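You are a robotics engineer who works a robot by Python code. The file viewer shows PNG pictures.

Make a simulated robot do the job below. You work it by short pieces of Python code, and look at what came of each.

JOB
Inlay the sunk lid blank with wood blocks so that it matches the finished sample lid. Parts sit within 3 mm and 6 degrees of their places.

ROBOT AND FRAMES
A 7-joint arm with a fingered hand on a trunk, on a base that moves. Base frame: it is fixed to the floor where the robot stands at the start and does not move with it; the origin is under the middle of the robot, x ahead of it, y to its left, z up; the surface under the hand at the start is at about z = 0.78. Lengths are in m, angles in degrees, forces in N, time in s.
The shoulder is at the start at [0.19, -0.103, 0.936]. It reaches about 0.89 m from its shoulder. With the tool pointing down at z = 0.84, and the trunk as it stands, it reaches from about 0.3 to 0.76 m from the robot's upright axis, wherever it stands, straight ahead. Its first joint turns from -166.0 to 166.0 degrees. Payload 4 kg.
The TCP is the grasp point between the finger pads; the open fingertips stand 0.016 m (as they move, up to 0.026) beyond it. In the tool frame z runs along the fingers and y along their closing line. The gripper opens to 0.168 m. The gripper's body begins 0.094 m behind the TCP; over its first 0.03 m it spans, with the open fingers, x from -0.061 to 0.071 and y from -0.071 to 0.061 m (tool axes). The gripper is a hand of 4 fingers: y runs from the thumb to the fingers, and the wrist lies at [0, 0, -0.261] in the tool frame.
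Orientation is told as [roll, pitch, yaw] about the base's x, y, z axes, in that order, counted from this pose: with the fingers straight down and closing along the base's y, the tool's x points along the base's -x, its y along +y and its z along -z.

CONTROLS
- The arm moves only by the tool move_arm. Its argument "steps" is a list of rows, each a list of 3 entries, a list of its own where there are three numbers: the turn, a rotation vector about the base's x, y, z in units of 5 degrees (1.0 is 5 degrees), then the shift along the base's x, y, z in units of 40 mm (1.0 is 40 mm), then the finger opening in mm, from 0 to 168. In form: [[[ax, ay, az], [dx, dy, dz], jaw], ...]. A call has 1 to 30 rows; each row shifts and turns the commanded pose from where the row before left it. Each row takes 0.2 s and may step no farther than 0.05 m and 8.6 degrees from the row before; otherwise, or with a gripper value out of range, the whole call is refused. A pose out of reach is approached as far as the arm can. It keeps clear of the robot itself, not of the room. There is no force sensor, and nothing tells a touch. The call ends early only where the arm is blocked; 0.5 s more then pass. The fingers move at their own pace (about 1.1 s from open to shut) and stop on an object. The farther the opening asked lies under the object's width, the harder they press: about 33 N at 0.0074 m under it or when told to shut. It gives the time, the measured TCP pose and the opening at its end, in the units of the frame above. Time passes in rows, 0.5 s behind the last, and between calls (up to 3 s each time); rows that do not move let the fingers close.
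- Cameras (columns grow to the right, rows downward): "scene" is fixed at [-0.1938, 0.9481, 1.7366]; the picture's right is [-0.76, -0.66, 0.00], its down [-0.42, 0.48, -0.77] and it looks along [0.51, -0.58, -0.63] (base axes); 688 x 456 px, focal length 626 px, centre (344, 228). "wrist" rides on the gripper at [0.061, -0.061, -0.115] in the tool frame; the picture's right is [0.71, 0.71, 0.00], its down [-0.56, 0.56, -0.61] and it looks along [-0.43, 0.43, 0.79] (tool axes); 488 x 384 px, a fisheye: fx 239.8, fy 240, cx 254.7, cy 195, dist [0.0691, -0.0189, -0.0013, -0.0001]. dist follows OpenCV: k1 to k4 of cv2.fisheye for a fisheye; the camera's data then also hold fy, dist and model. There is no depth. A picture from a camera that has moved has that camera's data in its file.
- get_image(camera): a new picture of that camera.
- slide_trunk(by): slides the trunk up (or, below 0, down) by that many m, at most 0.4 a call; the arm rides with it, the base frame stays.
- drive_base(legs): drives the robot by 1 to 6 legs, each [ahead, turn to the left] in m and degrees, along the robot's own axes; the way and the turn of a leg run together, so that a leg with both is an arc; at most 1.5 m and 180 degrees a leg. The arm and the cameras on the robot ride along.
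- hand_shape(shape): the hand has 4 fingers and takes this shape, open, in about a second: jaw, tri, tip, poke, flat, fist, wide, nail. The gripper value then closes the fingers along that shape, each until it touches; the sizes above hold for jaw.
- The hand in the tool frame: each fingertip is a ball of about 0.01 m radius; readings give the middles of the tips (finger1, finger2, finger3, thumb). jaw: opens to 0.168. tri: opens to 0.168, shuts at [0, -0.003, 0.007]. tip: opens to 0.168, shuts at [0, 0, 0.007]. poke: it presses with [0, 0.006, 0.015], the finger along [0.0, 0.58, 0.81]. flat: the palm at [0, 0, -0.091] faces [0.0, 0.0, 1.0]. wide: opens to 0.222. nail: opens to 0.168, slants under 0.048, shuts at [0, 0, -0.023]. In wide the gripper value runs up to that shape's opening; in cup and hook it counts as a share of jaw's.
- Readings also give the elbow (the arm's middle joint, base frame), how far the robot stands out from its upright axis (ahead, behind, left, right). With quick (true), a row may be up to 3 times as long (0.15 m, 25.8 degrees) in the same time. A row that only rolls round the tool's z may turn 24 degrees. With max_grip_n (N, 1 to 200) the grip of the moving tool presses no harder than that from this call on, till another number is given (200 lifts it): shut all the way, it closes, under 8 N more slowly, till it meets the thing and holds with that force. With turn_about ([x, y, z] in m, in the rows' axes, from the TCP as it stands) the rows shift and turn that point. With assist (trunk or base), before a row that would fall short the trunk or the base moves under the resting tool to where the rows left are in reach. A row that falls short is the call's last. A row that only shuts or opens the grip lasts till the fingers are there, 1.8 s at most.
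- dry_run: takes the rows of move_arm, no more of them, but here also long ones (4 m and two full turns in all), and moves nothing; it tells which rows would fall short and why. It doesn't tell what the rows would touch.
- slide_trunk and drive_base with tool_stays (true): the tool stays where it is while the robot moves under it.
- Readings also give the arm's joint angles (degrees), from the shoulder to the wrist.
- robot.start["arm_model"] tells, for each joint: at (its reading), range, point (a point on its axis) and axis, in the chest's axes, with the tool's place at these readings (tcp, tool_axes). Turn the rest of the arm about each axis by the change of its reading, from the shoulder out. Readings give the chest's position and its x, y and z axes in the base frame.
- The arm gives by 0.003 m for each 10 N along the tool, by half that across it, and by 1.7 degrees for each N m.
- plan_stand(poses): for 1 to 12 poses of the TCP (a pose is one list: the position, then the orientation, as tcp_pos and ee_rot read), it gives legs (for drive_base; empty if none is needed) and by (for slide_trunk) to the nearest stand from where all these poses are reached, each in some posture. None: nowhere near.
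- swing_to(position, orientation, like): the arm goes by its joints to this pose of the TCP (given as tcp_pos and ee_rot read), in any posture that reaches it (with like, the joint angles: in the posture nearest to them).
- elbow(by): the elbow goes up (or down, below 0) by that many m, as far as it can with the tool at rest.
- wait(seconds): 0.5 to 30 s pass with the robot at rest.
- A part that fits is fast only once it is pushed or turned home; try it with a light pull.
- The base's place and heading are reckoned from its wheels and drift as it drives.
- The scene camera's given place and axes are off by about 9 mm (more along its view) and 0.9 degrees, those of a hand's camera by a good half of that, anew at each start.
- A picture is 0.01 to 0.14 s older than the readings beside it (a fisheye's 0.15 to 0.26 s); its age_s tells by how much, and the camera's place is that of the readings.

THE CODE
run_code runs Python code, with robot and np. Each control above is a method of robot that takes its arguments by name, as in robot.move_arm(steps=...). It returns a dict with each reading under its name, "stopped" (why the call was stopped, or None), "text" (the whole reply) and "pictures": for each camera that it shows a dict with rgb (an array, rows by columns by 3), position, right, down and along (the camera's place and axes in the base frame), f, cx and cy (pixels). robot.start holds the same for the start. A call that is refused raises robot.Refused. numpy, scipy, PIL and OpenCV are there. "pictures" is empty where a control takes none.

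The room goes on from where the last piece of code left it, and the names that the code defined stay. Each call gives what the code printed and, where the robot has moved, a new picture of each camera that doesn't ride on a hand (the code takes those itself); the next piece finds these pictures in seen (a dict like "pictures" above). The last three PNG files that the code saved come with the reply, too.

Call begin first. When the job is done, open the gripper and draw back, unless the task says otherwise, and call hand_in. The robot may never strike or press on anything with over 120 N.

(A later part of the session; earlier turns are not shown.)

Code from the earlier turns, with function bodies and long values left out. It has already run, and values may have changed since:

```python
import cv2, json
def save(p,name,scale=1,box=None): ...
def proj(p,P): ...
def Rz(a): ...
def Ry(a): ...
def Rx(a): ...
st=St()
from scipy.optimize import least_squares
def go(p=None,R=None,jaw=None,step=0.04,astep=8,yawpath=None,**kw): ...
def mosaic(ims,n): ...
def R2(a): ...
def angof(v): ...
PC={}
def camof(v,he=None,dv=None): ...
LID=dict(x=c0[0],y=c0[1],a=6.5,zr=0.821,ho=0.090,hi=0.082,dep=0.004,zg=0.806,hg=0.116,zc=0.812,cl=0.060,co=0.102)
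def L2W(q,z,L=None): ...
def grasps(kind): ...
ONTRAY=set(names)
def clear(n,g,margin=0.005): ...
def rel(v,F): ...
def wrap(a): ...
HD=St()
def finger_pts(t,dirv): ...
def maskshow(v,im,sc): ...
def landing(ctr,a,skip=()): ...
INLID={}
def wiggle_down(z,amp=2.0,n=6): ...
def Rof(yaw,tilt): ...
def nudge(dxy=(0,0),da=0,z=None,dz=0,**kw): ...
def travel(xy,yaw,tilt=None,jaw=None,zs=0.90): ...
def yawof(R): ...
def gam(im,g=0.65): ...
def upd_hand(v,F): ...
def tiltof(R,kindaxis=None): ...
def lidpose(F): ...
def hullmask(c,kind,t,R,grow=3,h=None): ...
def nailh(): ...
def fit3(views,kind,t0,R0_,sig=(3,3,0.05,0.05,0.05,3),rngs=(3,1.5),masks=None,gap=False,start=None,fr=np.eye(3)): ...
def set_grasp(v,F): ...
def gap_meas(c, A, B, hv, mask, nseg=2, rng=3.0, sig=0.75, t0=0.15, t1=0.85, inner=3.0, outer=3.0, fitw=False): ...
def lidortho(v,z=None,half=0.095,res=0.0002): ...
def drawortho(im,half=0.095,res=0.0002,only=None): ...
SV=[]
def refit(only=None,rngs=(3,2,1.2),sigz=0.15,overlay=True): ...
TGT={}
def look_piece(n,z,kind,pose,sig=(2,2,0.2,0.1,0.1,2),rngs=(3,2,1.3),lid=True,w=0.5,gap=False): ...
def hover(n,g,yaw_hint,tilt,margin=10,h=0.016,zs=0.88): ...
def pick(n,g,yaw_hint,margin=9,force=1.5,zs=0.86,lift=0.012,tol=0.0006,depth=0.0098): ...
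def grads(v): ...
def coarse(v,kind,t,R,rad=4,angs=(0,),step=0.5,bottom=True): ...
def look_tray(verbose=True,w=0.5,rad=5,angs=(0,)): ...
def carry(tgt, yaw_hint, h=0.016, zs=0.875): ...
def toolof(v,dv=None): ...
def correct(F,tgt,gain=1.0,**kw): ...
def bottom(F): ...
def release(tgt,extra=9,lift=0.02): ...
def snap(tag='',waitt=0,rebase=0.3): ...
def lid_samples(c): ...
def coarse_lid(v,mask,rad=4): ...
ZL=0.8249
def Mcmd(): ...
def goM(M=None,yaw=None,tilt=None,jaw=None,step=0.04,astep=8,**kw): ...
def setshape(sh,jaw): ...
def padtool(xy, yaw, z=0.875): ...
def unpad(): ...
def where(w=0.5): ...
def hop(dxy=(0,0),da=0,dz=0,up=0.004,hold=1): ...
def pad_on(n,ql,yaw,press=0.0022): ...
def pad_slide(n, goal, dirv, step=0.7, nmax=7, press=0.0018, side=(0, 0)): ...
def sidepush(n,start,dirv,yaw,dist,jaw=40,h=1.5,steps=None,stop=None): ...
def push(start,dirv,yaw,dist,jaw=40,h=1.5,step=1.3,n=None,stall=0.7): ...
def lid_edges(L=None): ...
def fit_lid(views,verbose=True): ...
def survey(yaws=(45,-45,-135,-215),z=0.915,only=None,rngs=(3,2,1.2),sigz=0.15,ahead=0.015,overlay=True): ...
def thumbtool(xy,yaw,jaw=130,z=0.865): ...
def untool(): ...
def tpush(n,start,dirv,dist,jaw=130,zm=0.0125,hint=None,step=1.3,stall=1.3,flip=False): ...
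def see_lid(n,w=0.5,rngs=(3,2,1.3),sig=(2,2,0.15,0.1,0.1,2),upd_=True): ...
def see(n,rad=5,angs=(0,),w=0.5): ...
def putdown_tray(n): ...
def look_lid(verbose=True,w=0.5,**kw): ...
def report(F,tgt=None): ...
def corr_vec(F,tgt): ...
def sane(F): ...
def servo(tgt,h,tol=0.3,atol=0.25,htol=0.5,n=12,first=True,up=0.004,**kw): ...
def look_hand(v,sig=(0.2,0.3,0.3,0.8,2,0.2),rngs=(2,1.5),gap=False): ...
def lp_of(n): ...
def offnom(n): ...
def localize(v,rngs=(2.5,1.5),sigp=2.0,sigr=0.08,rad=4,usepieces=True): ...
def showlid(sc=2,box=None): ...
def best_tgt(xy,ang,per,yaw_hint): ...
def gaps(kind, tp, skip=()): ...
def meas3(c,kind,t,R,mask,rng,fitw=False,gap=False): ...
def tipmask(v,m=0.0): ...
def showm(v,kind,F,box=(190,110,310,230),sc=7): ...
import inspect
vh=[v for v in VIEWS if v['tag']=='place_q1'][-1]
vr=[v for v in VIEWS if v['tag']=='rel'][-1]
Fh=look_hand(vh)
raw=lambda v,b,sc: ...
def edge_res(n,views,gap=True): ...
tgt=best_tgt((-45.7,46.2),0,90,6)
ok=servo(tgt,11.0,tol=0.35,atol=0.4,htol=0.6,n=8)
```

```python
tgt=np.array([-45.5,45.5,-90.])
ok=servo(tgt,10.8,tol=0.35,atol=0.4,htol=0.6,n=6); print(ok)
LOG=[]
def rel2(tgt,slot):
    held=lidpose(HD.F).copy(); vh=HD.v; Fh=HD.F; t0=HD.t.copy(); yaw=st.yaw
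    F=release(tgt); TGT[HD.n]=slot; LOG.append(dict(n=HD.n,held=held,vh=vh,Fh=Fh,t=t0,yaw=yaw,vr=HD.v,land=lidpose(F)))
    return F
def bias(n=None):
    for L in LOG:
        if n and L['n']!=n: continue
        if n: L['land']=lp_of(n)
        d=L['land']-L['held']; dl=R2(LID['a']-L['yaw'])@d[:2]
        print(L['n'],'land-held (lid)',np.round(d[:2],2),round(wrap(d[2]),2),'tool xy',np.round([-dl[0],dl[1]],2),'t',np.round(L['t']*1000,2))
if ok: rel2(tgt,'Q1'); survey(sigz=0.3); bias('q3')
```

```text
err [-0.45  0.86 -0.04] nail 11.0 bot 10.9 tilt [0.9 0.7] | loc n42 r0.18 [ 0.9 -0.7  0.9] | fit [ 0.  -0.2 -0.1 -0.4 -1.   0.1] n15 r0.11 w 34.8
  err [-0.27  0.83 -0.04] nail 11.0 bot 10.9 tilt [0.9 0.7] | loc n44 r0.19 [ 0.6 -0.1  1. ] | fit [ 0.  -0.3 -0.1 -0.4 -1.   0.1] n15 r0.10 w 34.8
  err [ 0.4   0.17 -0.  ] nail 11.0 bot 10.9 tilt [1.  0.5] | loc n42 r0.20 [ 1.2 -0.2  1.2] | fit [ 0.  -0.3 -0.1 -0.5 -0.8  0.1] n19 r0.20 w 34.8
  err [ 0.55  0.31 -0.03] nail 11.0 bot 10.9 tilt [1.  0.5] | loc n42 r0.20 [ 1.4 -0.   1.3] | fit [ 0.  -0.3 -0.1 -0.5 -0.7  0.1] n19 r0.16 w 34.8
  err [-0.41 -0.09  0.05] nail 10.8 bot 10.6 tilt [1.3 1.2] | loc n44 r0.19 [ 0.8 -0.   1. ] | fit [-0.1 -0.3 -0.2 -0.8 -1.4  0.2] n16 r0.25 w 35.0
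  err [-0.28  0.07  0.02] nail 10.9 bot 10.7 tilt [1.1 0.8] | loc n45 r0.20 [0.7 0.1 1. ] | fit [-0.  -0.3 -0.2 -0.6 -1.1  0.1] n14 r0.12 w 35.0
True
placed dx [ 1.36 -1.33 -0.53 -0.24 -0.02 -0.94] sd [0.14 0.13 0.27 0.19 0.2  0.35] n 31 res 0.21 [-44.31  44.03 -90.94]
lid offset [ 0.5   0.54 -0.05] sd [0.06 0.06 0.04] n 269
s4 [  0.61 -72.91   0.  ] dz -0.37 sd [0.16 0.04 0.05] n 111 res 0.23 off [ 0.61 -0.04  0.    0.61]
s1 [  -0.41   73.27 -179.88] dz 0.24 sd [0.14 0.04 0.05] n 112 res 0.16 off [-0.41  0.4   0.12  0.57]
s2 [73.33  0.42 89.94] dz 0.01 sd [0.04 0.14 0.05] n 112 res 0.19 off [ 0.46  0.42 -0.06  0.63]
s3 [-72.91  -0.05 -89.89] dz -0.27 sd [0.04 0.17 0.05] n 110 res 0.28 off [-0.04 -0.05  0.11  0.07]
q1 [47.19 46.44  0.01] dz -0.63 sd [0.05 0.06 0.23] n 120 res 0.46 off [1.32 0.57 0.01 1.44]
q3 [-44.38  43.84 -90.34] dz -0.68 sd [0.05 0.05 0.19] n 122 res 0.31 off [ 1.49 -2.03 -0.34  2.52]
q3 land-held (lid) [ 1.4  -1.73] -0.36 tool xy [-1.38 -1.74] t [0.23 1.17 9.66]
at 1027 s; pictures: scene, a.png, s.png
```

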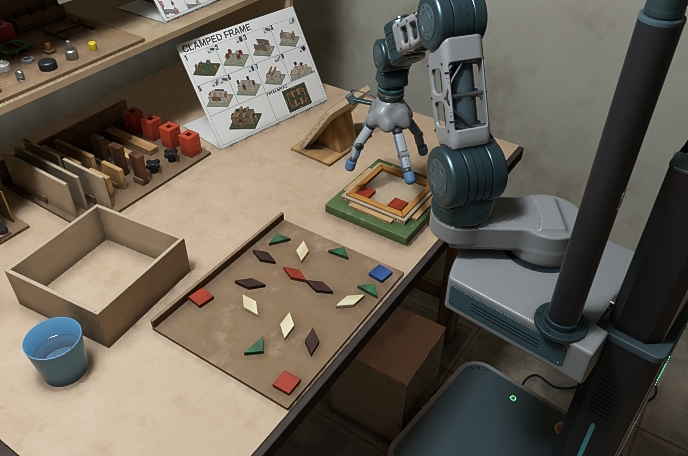

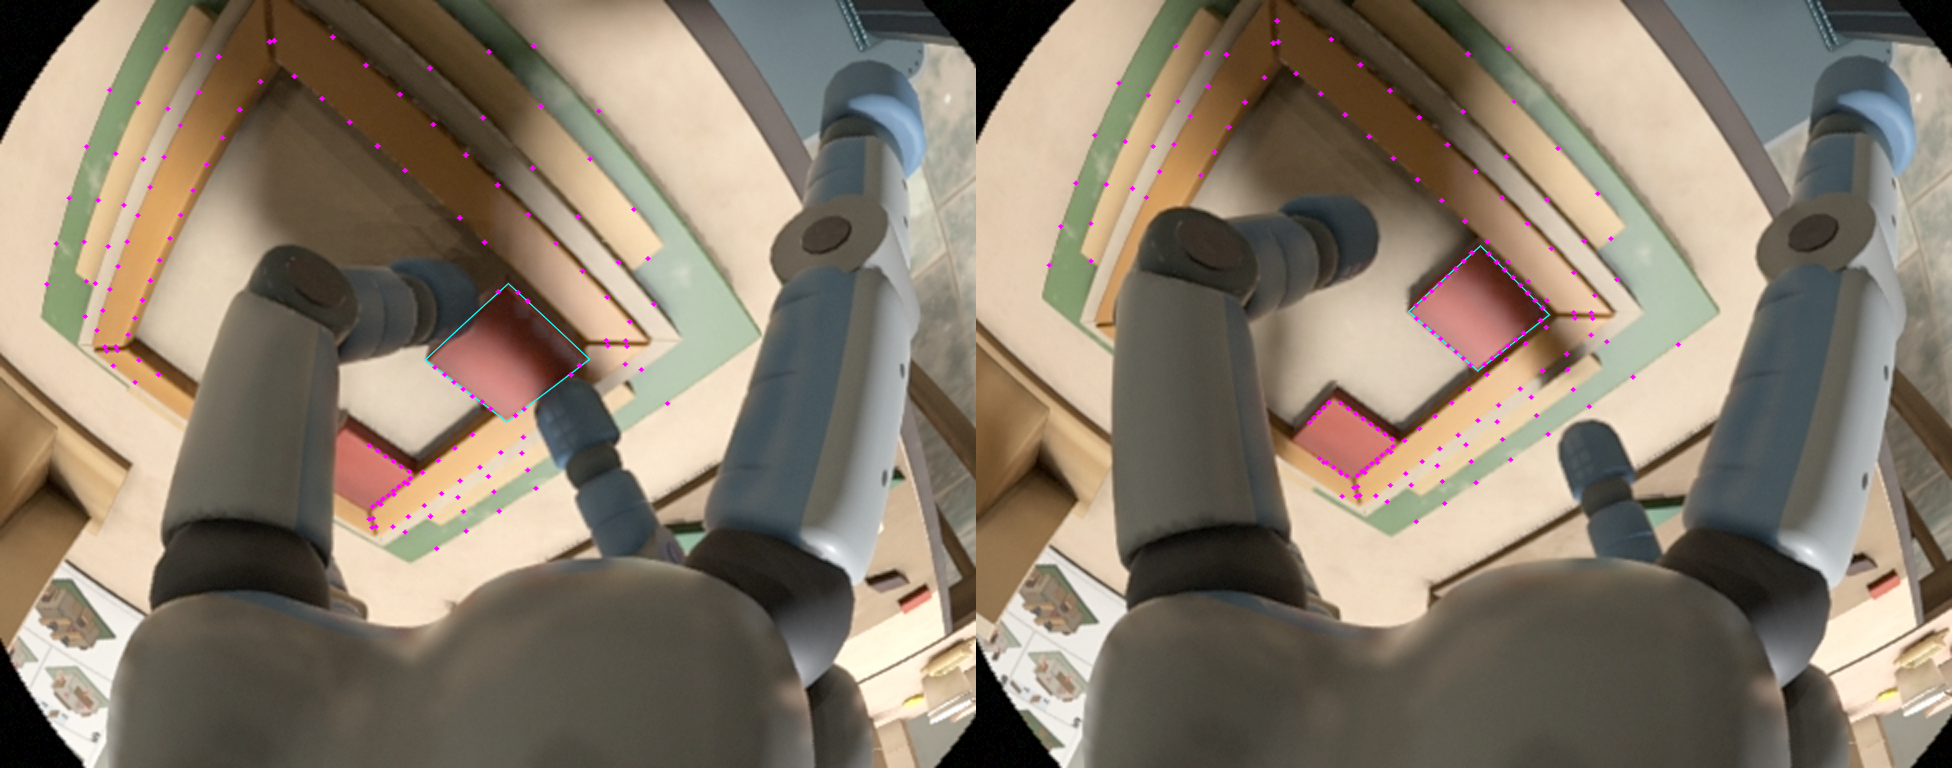

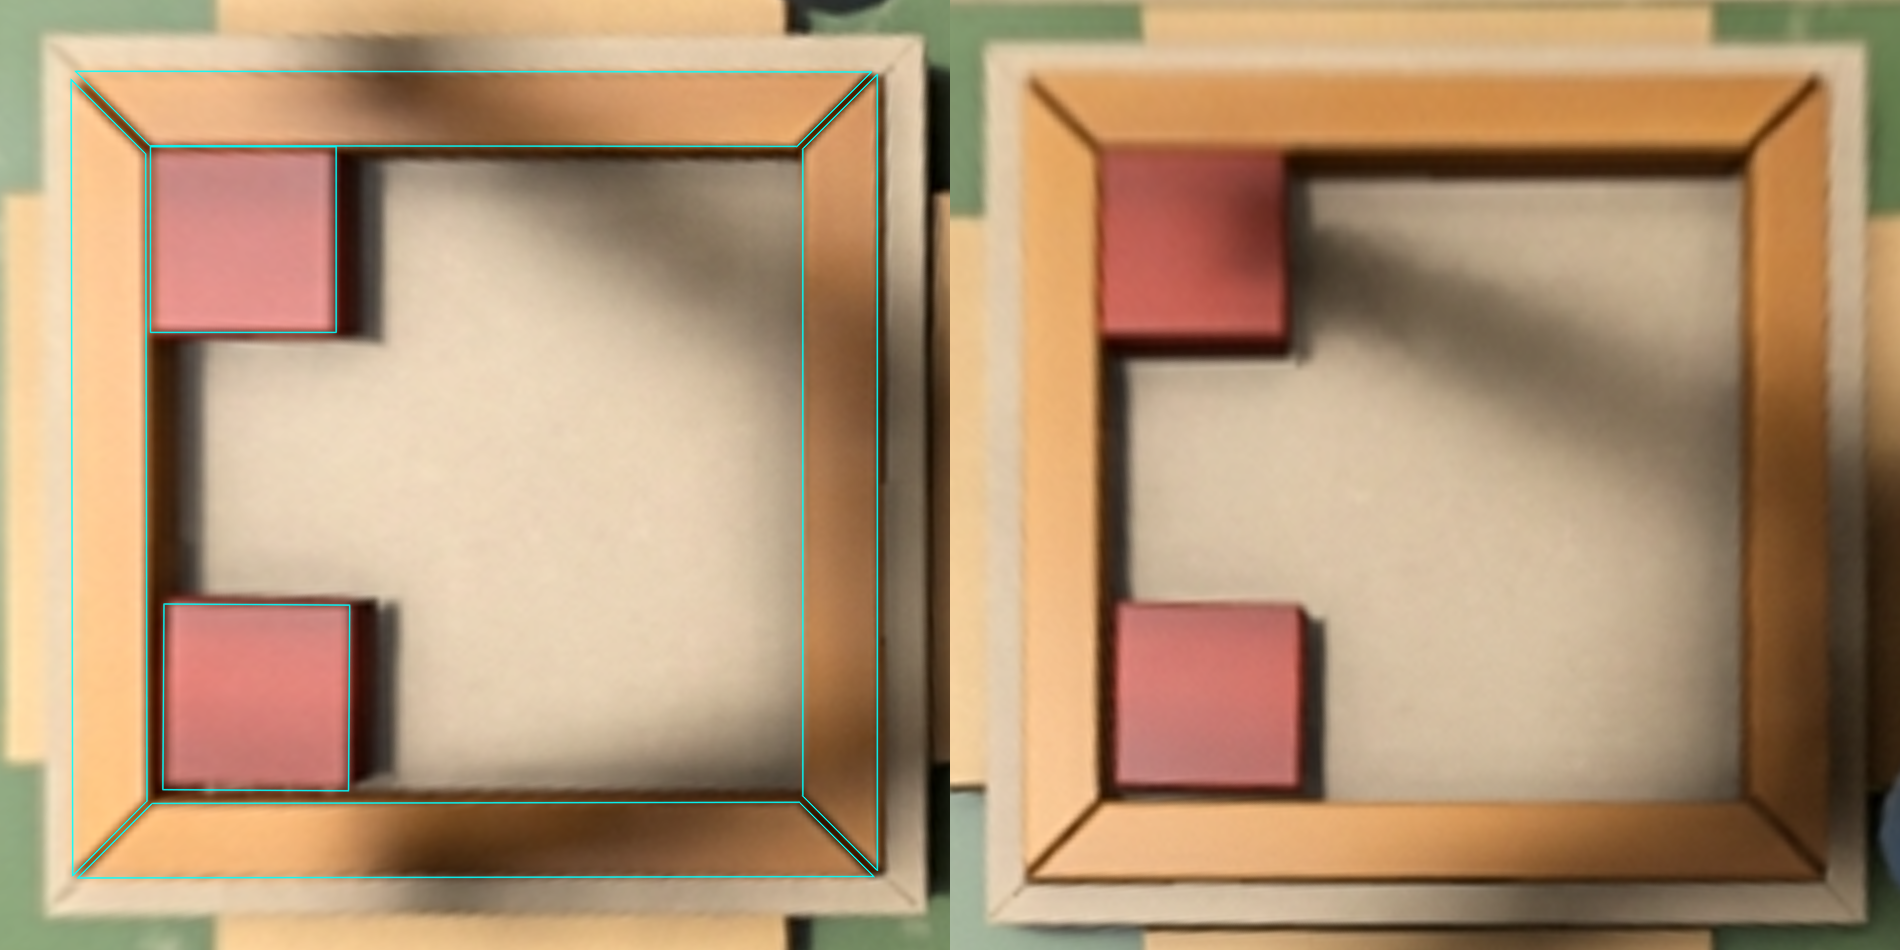

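```python
LOG.insert(0,dict(n='q1',held=lidpose(Fh),vh=vh,Fh=Fh,t=rel(vh,Fh)[0],yaw=yawof(toolof(vh)[1]),vr=vr,land=np.array([46.12,44.9,0.32])))
ims=[]
for L in LOG:
    v=L['vh']; p,R=toolof(v); t,Rr=rel(v,L['Fh']); cam=camof(v)['position']
    for tz in (9.6,11.0):
        P=L['Fh']['t']; zz=(p+R@[0,0,tz/1000])[2]; P=cam+(P-cam)*(zz-cam[2])/(P[2]-cam[2])
        for gap in (False,True):
            F=fit3(v,'sq',P,Rz(L['Fh']['pose'][2]),sig=(2,2,0.01,0.3,0.3,1),rngs=(2.5,2),gap=gap)
            d=L['land']-lidpose(F); print(L['n'],tz,gap,'t',np.round(rel(v,F)[0]*1000,2),'land-held',np.round(d[:2],2),'res %.2f'%F['res'],F['n'])
            if tz==11: ims.append(showm(v,'sq',F,(200,125,305,220),8))
    print('  landing in tool frame',np.round(R.T@(np.r_[L2W(L['land'][:2]/1000,0)[0,:2],L['Fh']['t'][2]]-p)*1000,2),np.round(v['dv']*1000,2))
save(mosaic(ims,2),'a.png')
```

```text
q1 9.6 False t [0.5  1.58 9.6 ] land-held [ 0.6  -1.06] res 0.22 19
q1 9.6 True t [0.71 1.11 9.6 ] land-held [ 0.81 -0.58] res 0.54 21
q1 11.0 False t [-0.15  2.08 11.  ] land-held [-0.05 -1.55] res 0.13 20
q1 11.0 True t [ 0.14  1.71 11.  ] land-held [ 0.23 -1.19] res 0.45 21
  landing in tool frame [-0.09  0.52 10.99] [ 0.64 -0.22 -0.24 -0.11 -0.23  0.11]
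q3 9.6 False t [0.14 0.86 9.6 ] land-held [ 1.31 -1.49] res 0.19 12
q3 9.6 True t [0.45 0.45 9.6 ] land-held [ 1.63 -1.08] res 0.18 21
q3 11.0 False t [-0.68  1.61 10.99] land-held [ 0.5  -2.23] res 0.15 13
q3 11.0 True t [-0.27  1.21 11.  ] land-held [ 0.91 -1.84] res 0.15 21
  landing in tool frame [-1.17 -0.64  9.66] [ 0.73  0.08  1.03  0.37 -1.06  1.8 ]
at 1027 s; pictures: a.png
```

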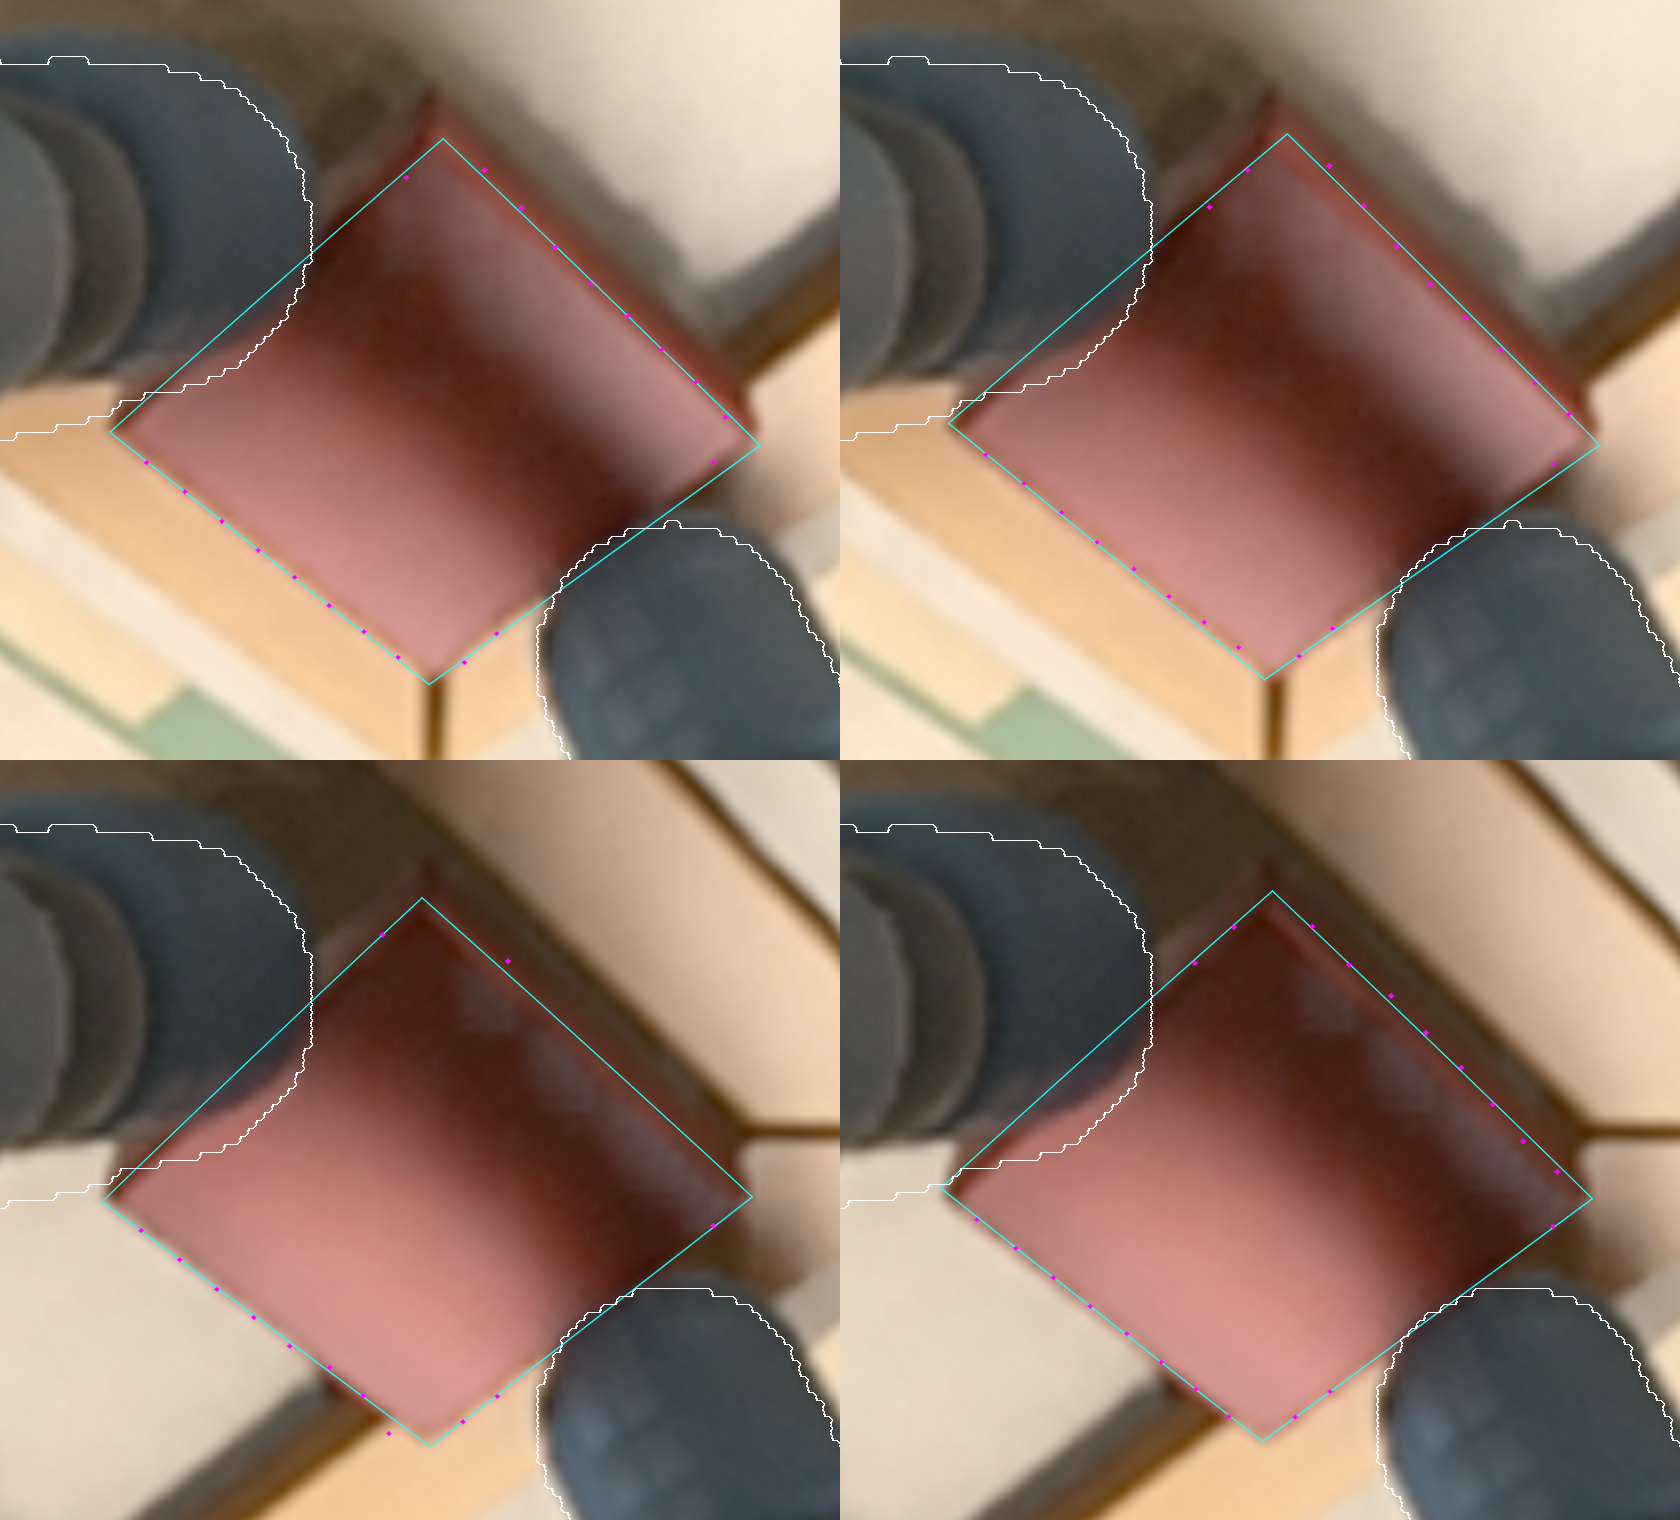

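```python
goM(Mcmd(),jaw=6)
push((-21,21),(-1,1),-38.3,13.2,jaw=6,h=0.5,stall=1.2)
go(jaw=90); INLID['q3'][1][:2]=L2W(np.array([-46.3,46.5])/1000,0)[0,:2]; HD.moving='q3'; F=see_lid('q3'); HD.moving=None; save(showlid(),'a.png'); print(gaps('sq',lp_of('q3'),skip=('q3',)))
```

```text
push (cmd,act,h,rot) [(9.3, 9.3, 0.9, [0.0, 0.2]), (10.6, 10.0, 1.1, [0.0, 0.2]), (11.9, 10.6, 1.3, [0.0, 0.1]), (13.2, 11.1, 1.5, [0.0, 0.1])]
q3 [-45.96  46.05 -89.84] sd [0.08 0.08 0.28] n 25 | M [-28.2  28.8] z 20.5 loc 37 [  0.1   0.2 -38.5]
{'s1': 1.1, 's3': 1.01}
at 1045 s; pictures: scene, a.png
```

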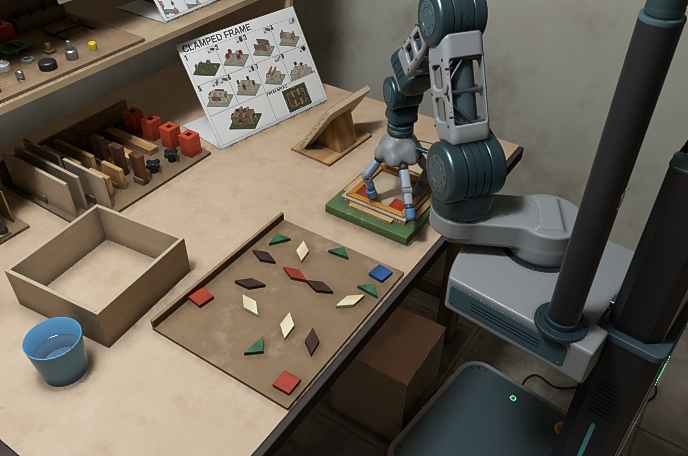

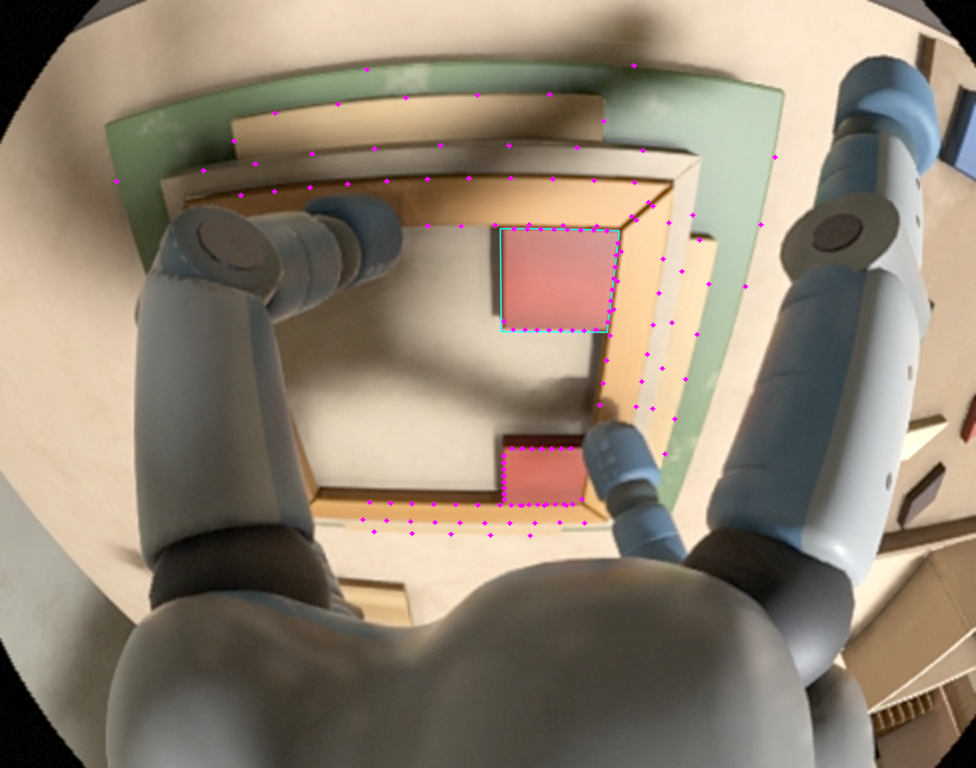

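```python
survey(sigz=0.3)
goM(Mcmd(),jaw=46)
ok=pick('q4',grasps('sq')[2],6,margin=9,zs=0.88)
```

```text
lid offset [ 0.31  0.66 -0.05] sd [0.06 0.06 0.04] n 270
s4 [  0.55 -72.88   0.01] dz -0.24 sd [0.16 0.04 0.05] n 110 res 0.21 off [ 0.55 -0.01  0.01  0.55]
s1 [  -0.59   73.33 -179.97] dz 0.30 sd [0.14 0.04 0.05] n 112 res 0.20 off [-0.59  0.46  0.03  0.75]
s2 [73.38  0.49 89.96] dz -0.09 sd [0.04 0.14 0.05] n 112 res 0.15 off [ 0.51  0.49 -0.04  0.71]
s3 [-73.03  -0.03 -89.88] dz -0.39 sd [0.04 0.15 0.05] n 110 res 0.27 off [-0.16 -0.03  0.12  0.16]
q1 [47.21 46.53 -0.13] dz -0.79 sd [0.05 0.06 0.23] n 121 res 0.49 off [ 1.34  0.66 -0.13  1.49]
q3 [-47.4   46.77 -90.24] dz -1.14 sd [0.05 0.06 0.22] n 109 res 0.26 off [-1.53  0.9  -0.24  1.77]
tray dx [-0.58 -0.83  1.04  0.   -0.02 -0.04] sd [0.15 0.19 0.34 0.05 0.05 0.32] n 26 res 0.31 | err [ 0.05 -1.32] 0.16 depth -6.55 cmd -7.34
tray dx [ 0.3  -0.51  1.23  0.   -0.02 -0.37] sd [0.15 0.18 0.29 0.05 0.05 0.28] n 27 res 0.17 | err [ 0.41 -0.81] -0.21 depth 6.99 cmd 6.07
tray dx [-0.3  -0.26  1.12  0.   -0.02 -0.48] sd [0.15 0.19 0.3  0.05 0.05 0.28] n 27 res 0.20 | err [-0.28 -0.28] -0.32 depth 7.23 cmd 6.09
tray dx [ 0.23  0.87  1.13  0.   -0.02 -0.6 ] sd [0.18 0.26 0.35 0.05 0.05 0.3 ] n 19 res 0.21 | err [0.39 1.35] -0.75 depth 9.63 cmd 9.04
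closed w 36.3 f2 [ 0.  27.4  6.1] th [  0.4 -24.4   6. ] side [119.5   0.3  -8.8] z 0.8075 0.8057
in hand [-0.58  1.28  9.47]
lifted dx [-0.1  -0.29 -0.23  0.17 -0.94  0.04] sd [0.12 0.14 0.23 0.41 0.46 0.16] n 20 res 0.13
lifted w 36.0 f2 [ 0.  27.4  6.1] th [  0.4 -24.4   6. ] side [119.5   0.3  -8.8] z 0.8175 0.8177
OK
at 1078 s; pictures: scene, s.png, a.png
```

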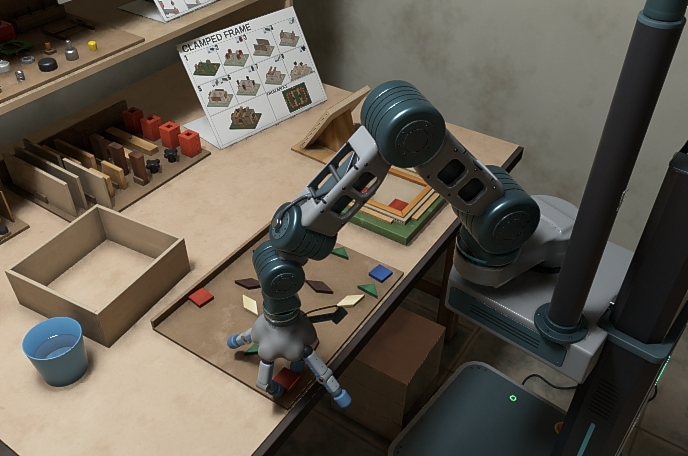

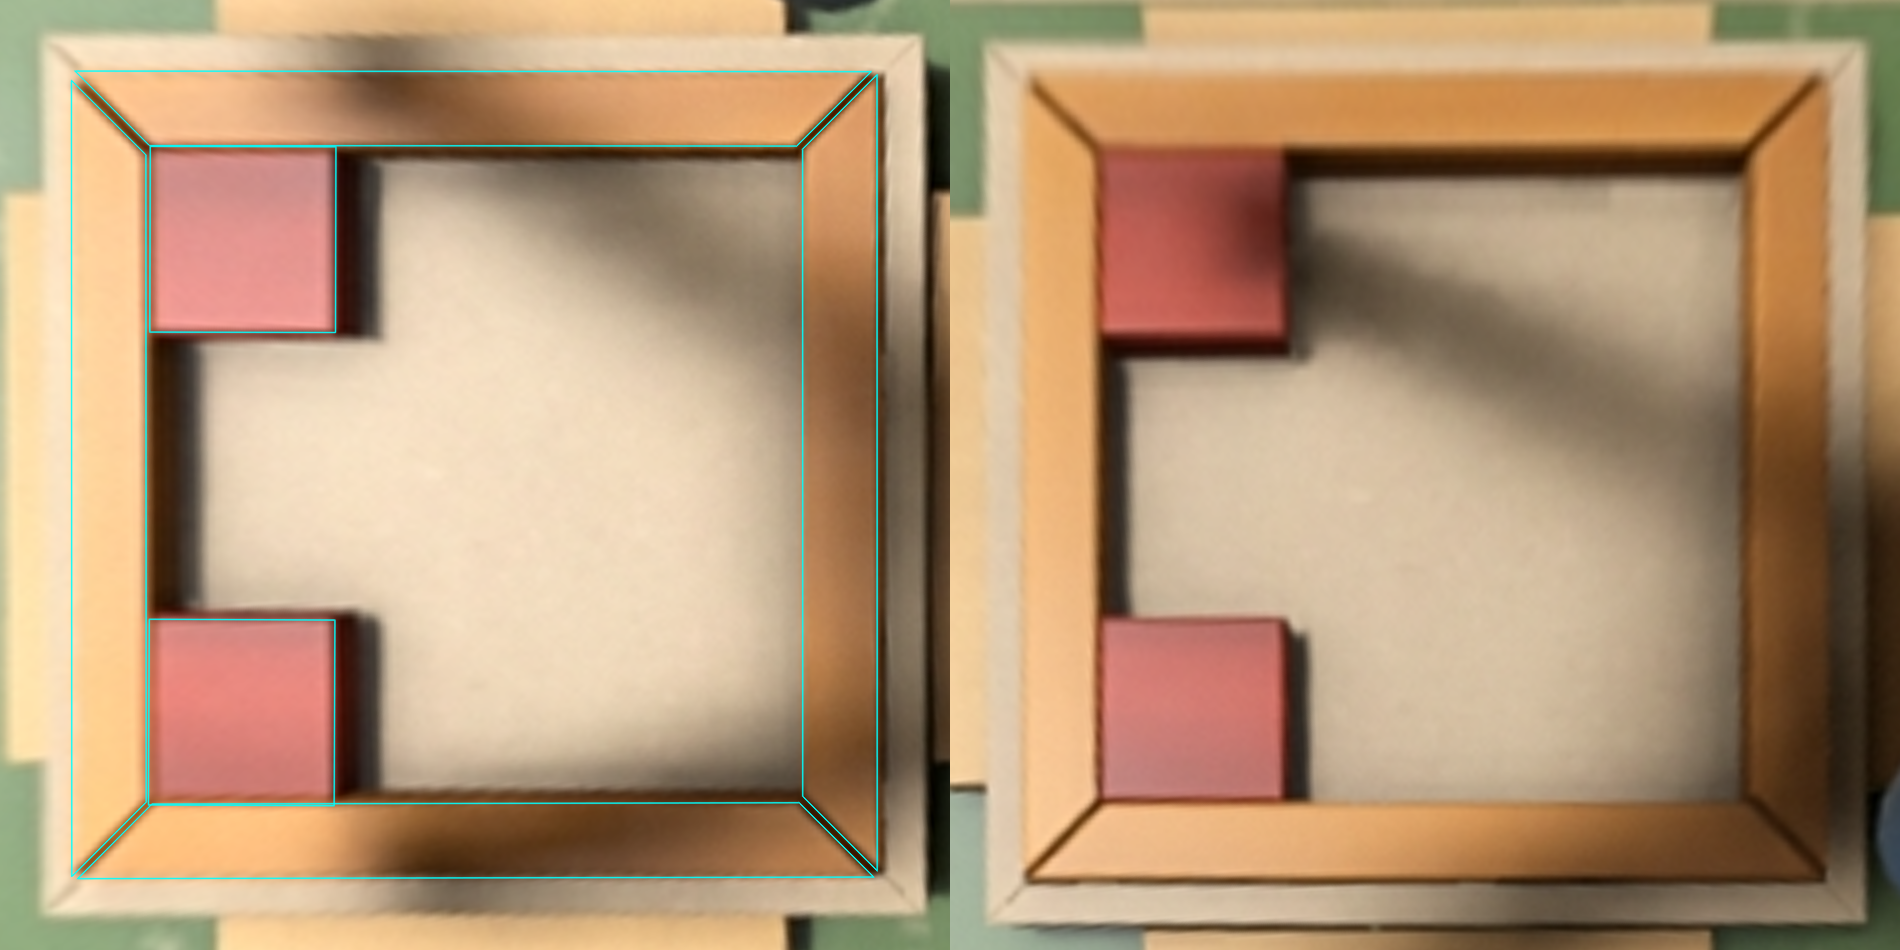

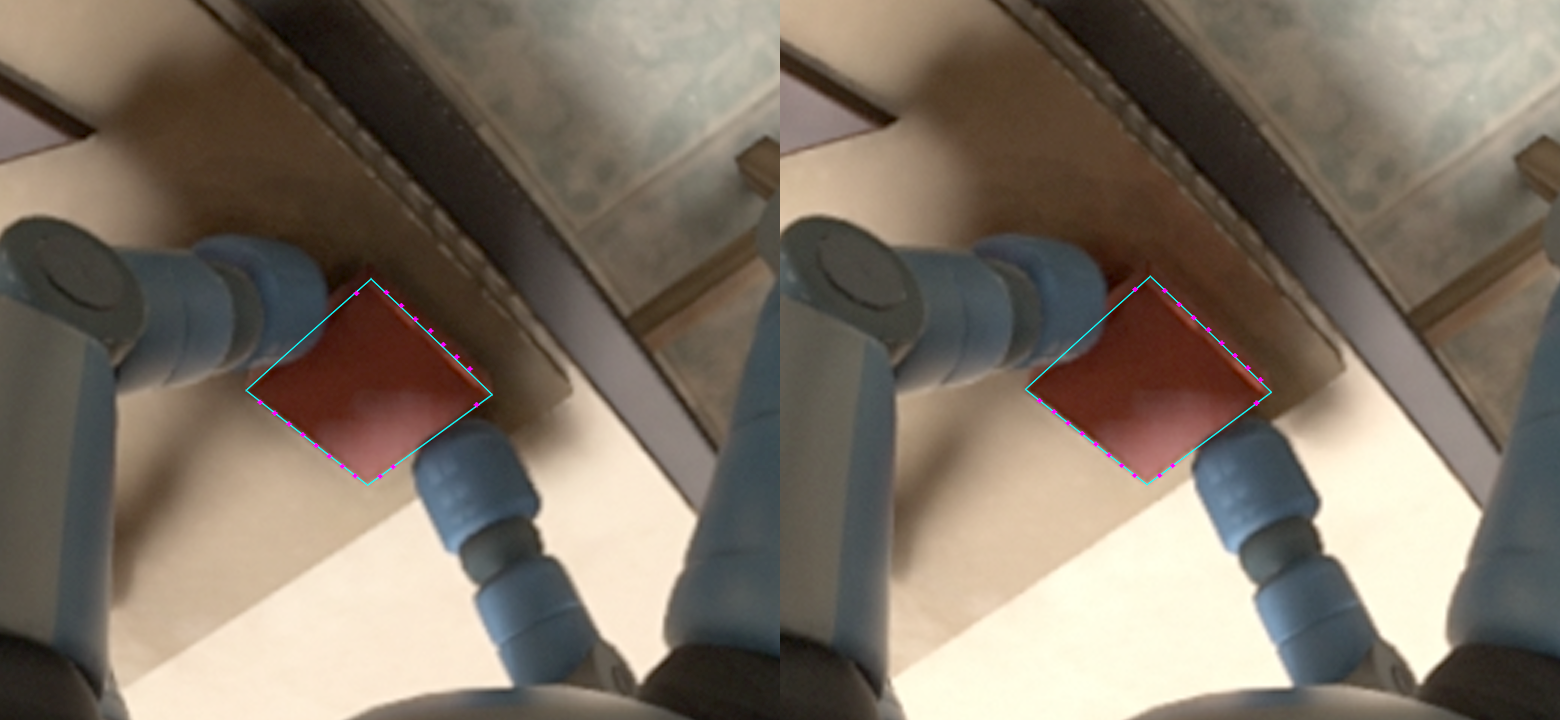

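```python
def fit3b(views,kind,t0,R0_,sig=(3,3,0.05,0.05,0.05,3),rngs=(3,1.5),gap=True,sb=0.7,b0=-0.3,start=None,fr=np.eye(3)):
    if isinstance(views,dict): views=[views]
    cs=[camof(v) for v in views]; masks=[tipmask(v) for v in views]
    x=np.r_[np.zeros(6) if start is None else start,0.]; sig=np.r_[sig,sb]
    T=lambda x:(t0+fr@x[:3]/1000,fr@Rz(x[5])@Ry(x[4])@Rx(x[3])@fr.T@R0_)
    for rg in rngs:
        obs=[meas3(c,kind,*T(x),m,rg,gap=gap) for c,m in zip(cs,masks)]
        dat=[(c,np.array([o['q'] for o in ob]),np.array([o['u'] for o in ob]),np.array([o['m'] for o in ob]),np.hypot([o['sd'] for o in ob],0.25)) for c,ob in zip(cs,obs) if len(ob)]
        if not dat: return dict(t=t0,R=R0_,x=x[:6],b=0,n=0,obs=obs,sd=sig,res=9,pose=np.r_[t0[:2],angof(R0_[:,0])])
        def f(x,raw=False):
            t,R=T(x); rs=[]
            for c,Q,U,M,sd in dat:
                r=np.sum((proj(c,Q@R.T+t)-U)*M,1)+x[6]+b0
                if not raw: r=r/sd; r=np.sign(r)*np.sqrt(np.log1p((r/2)**2))*2
                rs.append(r)
            return np.concatenate(rs) if raw else np.concatenate(rs+[x/sig])
        s=least_squares(f,x,method='lm'); x=s.x
    t,R=T(x); r=f(x,True)
    return dict(t=t,R=R,x=x[:6],b=x[6]+b0,n=len(r),obs=obs,sd=np.sqrt(np.diag(np.linalg.inv(s.jac.T@s.jac)))[:6],res=float(np.median(abs(r))),pose=np.r_[t[:2],angof(R[:,0])])
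def refit(only=None,rngs=(3,2.2,2),sigz=0.05,overlay=True):
    for n,(k,po) in INLID.items():
        if only and n not in only: continue
        F=fit3b(SV,k,np.r_[po[:2],ZL],Rz(po[2]),sig=(3,3,0.05,0.1,0.1,3),rngs=(3,2.2,2)); INLID[n][1]=F['pose']; INSET[n]=F['b']
        print(n,np.round(lidpose(F),2),'b %.2f sd'%F['b'],np.round(F['sd'][[0,1,5]],2),'n',F['n'],'res %.2f'%F['res'], '' if n not in TGT else 'off %s'%np.round(offnom(n),2))
    ims=[lidortho(v) for v in SV[:2]]
    save(mosaic([drawortho(ims[0]) if overlay else ims[0]]+ims[1:],2),'s.png')
INSET={}
refit()
for n in ('q1','q3'):
    for v in SV:
        k,po=INLID[n]; F=fit3b(v,k,np.r_[po[:2],ZL],Rz(po[2]),sig=(3,3,0.05,0.1,0.1,3),rngs=(2.2,2)); print('   ',n,round(v['rot'][2]),np.round(lidpose(F),2),round(F['b'],2),F['n'],round(F['res'],2),np.round(v['dv']*1000,1))
```

```text
s4 [  0.52 -72.79   0.03] b 0.10 sd [0.19 0.05 0.06] n 112 res 0.24 off [0.52 0.08 0.03 0.53]
s1 [  -0.59   73.33 -179.99] b -0.15 sd [0.13 0.04 0.05] n 110 res 0.17 off [-0.59  0.46  0.01  0.75]
s2 [73.29  0.48 89.97] b -0.15 sd [0.04 0.14 0.06] n 112 res 0.16 off [ 0.42  0.48 -0.03  0.64]
s3 [-72.93   0.06 -89.91] b -0.17 sd [0.04 0.15 0.06] n 112 res 0.24 off [-0.06  0.06  0.09  0.08]
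q1 [46.71 46.6   0.12] b -0.67 sd [0.04 0.04 0.19] n 128 res 0.13 off [0.84 0.73 0.12 1.11]
q3 [-46.6   46.62 -90.04] b -0.70 sd [0.05 0.05 0.19] n 128 res 0.17 off [-0.73  0.75 -0.04  1.05]
    q1 52 [46.79 46.59  0.22] -0.7 32 0.07 [ 0.8  0.3 -0.4  0.2  0.8  1.4]
    q1 -38 [46.54 46.63 -0.02] -0.4 32 0.22 [ 0.5  0.2  0.1  0.7 -0.4  0.2]
    q1 -128 [46.78 46.55  0.15] -0.63 32 0.09 [ 0.6  0.2  0.6 -0.1 -0.4  0. ]
    q1 152 [46.57 46.62  0.06] -0.86 32 0.06 [ 0.2  0.4  0.3  0.3 -1.   0.1]
    q3 52 [-46.69  46.67 -90.22] -0.71 32 0.09 [ 0.8  0.3 -0.4  0.2  0.8  1.4]
    q3 -38 [-46.8   46.68 -90.13] -1.07 32 0.17 [ 0.5  0.2  0.1  0.7 -0.4  0.2]
    q3 -128 [-46.59  46.42 -90.03] -0.67 32 0.11 [ 0.6  0.2  0.6 -0.1 -0.4  0. ]
    q3 152 [-46.44  46.88 -90.17] -0.34 32 0.08 [ 0.2  0.4  0.3  0.3 -1.   0.1]
at 1078 s; pictures: s.png
```

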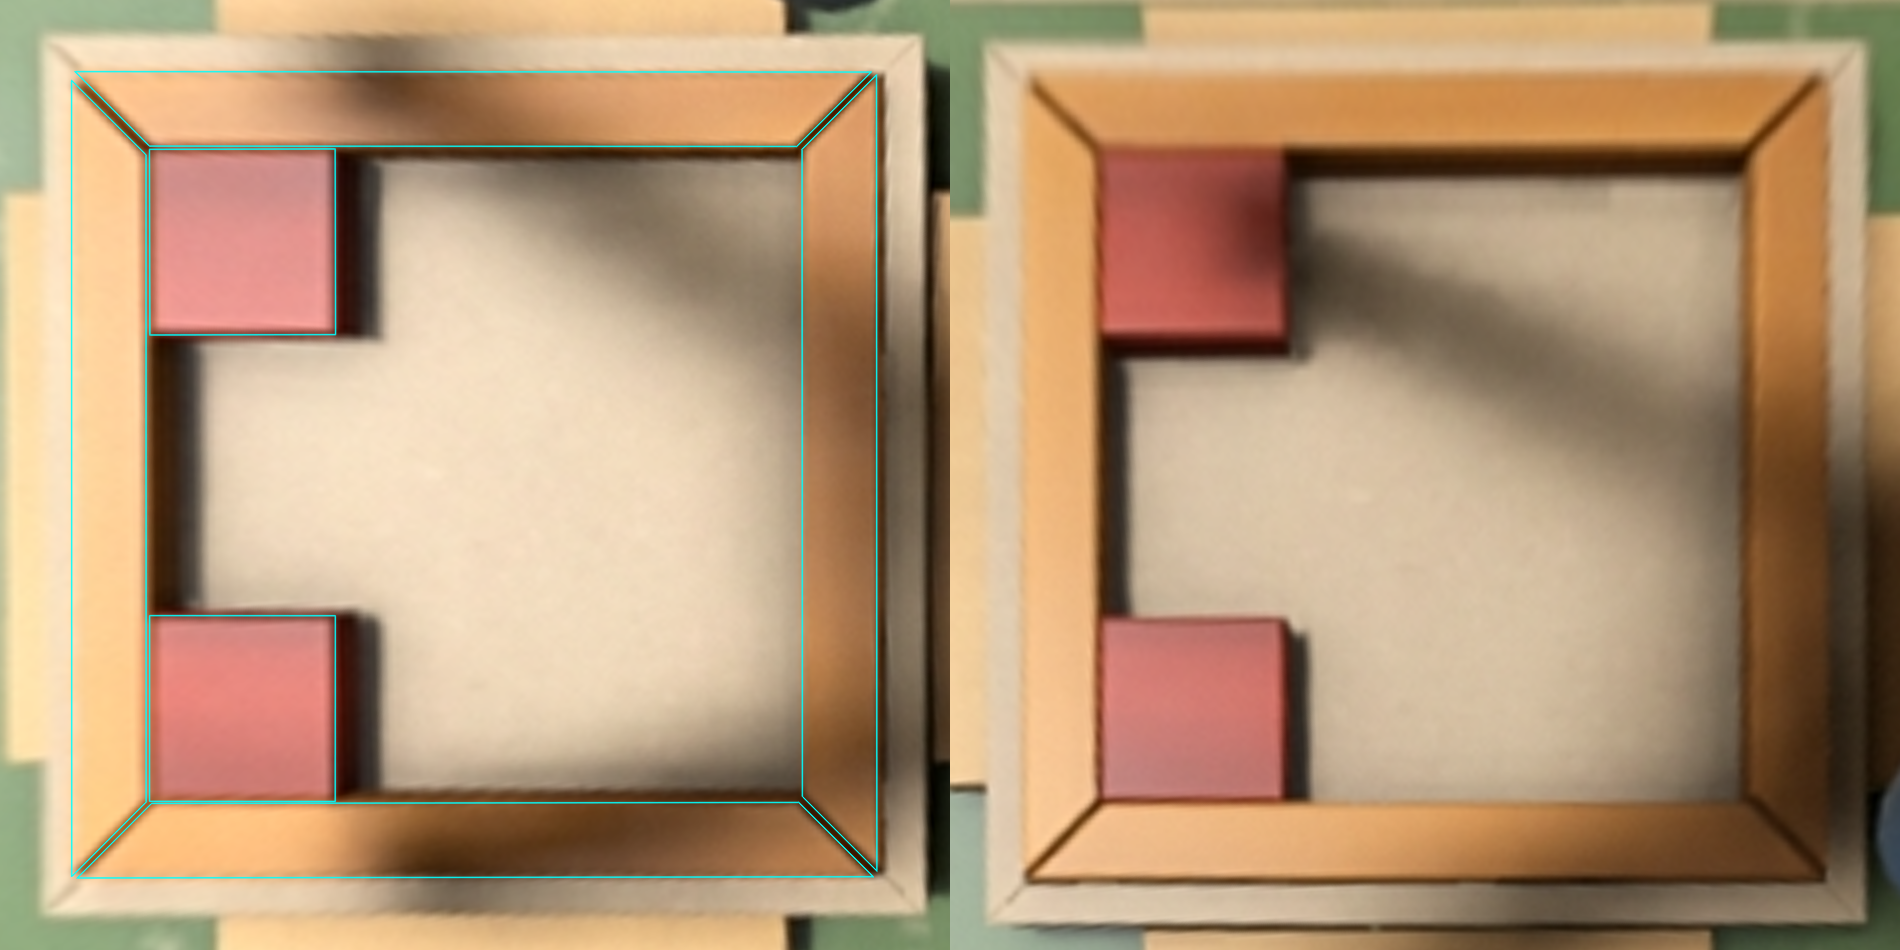

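```python
src=inspect.getsource(localize).replace("o['sd']=np.hypot(o['sd'],0.35); ob.append(o)","o['sd']=np.hypot(o['sd'],0.3); o['u']=o['u']-INSET.get(m,-0.5)*o['m']; ob.append(o)").replace("meas3(c,k,t,Rp,mask0,1.5,gap=True)","meas3(c,k,t,Rp,mask0,2.0,gap=True)")
exec(src); SRC_localize=src
sv=dict(INLID); held0=HD.held; keep=(HD.t.copy(),HD.R.copy()); LID0=dict(LID)
LID['x']+=0.00019; 
for L,pres in zip(LOG,(['s1','s2','s3','s4'],['s1','s2','s3','s4','q1'])):
    INLID.clear(); INLID.update({k:[sv[k][0],sv[k][1]+[0.00019,0,0]] for k in pres})
    v=L['vh']; HD.held=True; HD.t,HD.R=rel(v,L['Fh']); localize(v); HD.held=False; localize(L['vr'])
    Fl=fit3b(L['vr'],'sq',np.r_[L2W(L['land'][:2]/1000,0)[0,:2],ZL],Rz(L['land'][2]+LID['a']),sig=(2,2,0.05,0.1,0.1,2),rngs=(2.5,2,2)); land=lidpose(Fl); print(L['n'],'land',np.round(land,2),round(Fl['b'],2),np.round(v['dv']*1000,1),np.round(L['vr']['dv']*1000,1))
    p,R=toolof(v); cam=camof(v)['position']
    for tz in (9.6,):
        P=p+R@HD.t; zz=(p+R@[0,0,tz/1000])[2]; P=cam+(P-cam)*(zz-cam[2])/(P[2]-cam[2])
        for gap,b0 in ((False,0),(True,-0.8)):
            F=fit3b(v,'sq',P,Rz(L['Fh']['pose'][2]),sig=(2,2,0.01,0.3,0.3,1),rngs=(2.5,2.5),gap=gap,b0=b0)
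            d=land-lidpose(F); print('  ',tz,gap,'t',np.round(rel(v,F)[0]*1000,2),'land-held',np.round(d,2),'res %.2f b %.2f'%(F['res'],F['b']),F['n'])
INLID.clear(); INLID.update(sv); LID.update(LID0); HD.held=held0; HD.t,HD.R=keep
```

```text
q1 land [45.79 45.01  0.76] -0.59 [ 0.6  0.1 -0.3 -1.3 -0.5 -0.3] [ 0.3  0.2  0.7 -0.6 -1.1  1.2]
   9.6 False t [0.5  1.47 9.6 ] land-held [ 0.29 -1.01  1.59] res 0.12 b -0.38 20
   9.6 True t [0.79 1.1  9.6 ] land-held [ 0.58 -0.65  1.03] res 0.16 b -0.95 20
q3 land [-44.23  43.79 -90.69] -0.48 [ 0.8  0.2  0.9 -0.  -1.5  1.2] [ 1.1  0.2  0.4 -0.  -0.1  1. ]
   9.6 False t [-0.25  1.04  9.6 ] land-held [ 0.98 -1.73 -1.74] res 0.20 b -0.46 13
   9.6 True t [0.36 0.63 9.6 ] land-held [ 1.59 -1.32 -0.07] res 0.20 b -0.31 21
at 1078 s; pictures: none, as the robot has not moved
```

```python
tgt=best_tgt((-42,-42),0,90,-173); print(tgt,gaps('sq',tgt)); carry(tgt,-173)
ok=servo(tgt,10.6,tol=0.8,atol=0.6,htol=0.6,n=5); print(ok)
def heldfit(tz=9.6,b0=-0.6,v=None):
    v=HD.v if v is None else v; p,R=toolof(v); cam=camof(v)['position']; P=p+R@HD.t; zz=(p+R@[0,0,tz/1000])[2]; P=cam+(P-cam)*(zz-cam[2])/(P[2]-cam[2]); out=[]
    for gap,b in ((False,0),(True,b0)):
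        F=fit3b(v,HD.kind,P,Rz(HD.F['pose'][2]),sig=(2,2,0.01,0.3,0.3,0.6),rngs=(2.5,2.5),gap=gap,b0=b); out.append(F)
        print('  held',gap,'t',np.round(rel(v,F)[0]*1000,2),np.round(lidpose(F),2),'res %.2f b %.2f'%(F['res'],F['b']),F['n'])
    return out
HF=heldfit()
def release(tgt,extra=9,lift=0.02):
    a=showlid(); w=st.r['gripper_width']*1000
    go(jaw=max(w,HD.g[2]*1000-3)+extra); HD.held=False; v=snap('rel0',0.5,rebase=0); HD.moving=HD.n; localize(v); P=np.r_[L2W(np.array(tgt[:2])/1000,0)[0,:2],ZL]
    F=fit3b(v,HD.kind,P,Rz(LID['a']+tgt[2]),sig=(2,2,0.05,0.2,0.2,2),rngs=(3,2.2,2)); print('dropped',np.round(lidpose(F),2),'b %.2f res %.2f n %d'%(F['b'],F['res'],F['n']),np.round(v['dv'][:3]*1000,1)); HD.v,HD.F=v,F; HD.v0=v; b=showlid()
    nudge(dz=lift,step=0.007); go(jaw=90)
    v=snap('rel',0.6); localize(v); HD.moving=None
    F=fit3b(v,HD.kind,np.r_[F['t'][:2],ZL],Rz(F['pose'][2]),sig=(2,2,0.05,0.2,0.2,2),rngs=(3,2.2,2)); print('placed',np.round(lidpose(F),2),'b %.2f res %.2f n %d'%(F['b'],F['res'],F['n'])); HD.v,HD.F=v,F
    INLID[HD.n]=[HD.kind,F['pose'].copy()]; INSET[HD.n]=F['b']
    cr=lambda im:im[150:550,310:710]
    save(cv2.resize(np.hstack([cr(a),cr(b),cr(showlid())]),None,fx=1.5,fy=1.5),'a.png'); return F
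if ok: rel2(tgt,'Q2'); bias()
```

```text
[-42 -42  90] {}
yaw -172.62768149937017 [-38.8, 81.3, 26.2, 117.0, -0.2, 36.9, 40.0] 0.0
  err [0.07 0.16 0.15] nail 16.2 bot 16.4 tilt [-0.2 -0.6] | loc n24 r0.19 [0.1 0.5 0.1] | fit [ 0.   0.2  0.2  0.5  0.4 -0.1] n8 r0.43 w 0.0
  NOT SANE gap 15.4
False
  held False t [-0.27  1.75  9.59] [-41.59 -42.11  89.35] res 0.99 b 0.48 10
  held True t [-2.12  3.17  9.58] [-43.42 -43.55  90.71] res 0.33 b -0.83 12
at 1088 s; pictures: scene
```

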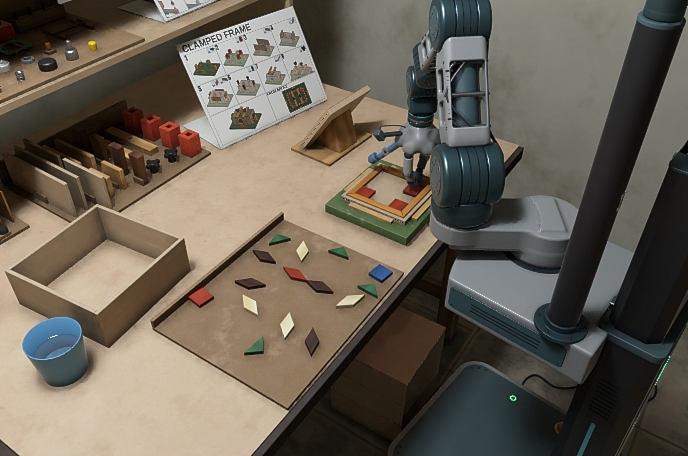

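```python
a=gam(cv2.resize(HD.v['rgb'],None,fx=2,fy=2)); HD.held=False
nudge(dz=0.02,step=0.01); go(jaw=90); v=snap('x',0.6); localize(v); HD.v=v
save(np.hstack([a,gam(cv2.resize(v['rgb'],None,fx=2,fy=2))]),'a.png'); save(lidortho(v),'b.png')
```

```text
at 1091 s; pictures: scene, a.png, b.png
```

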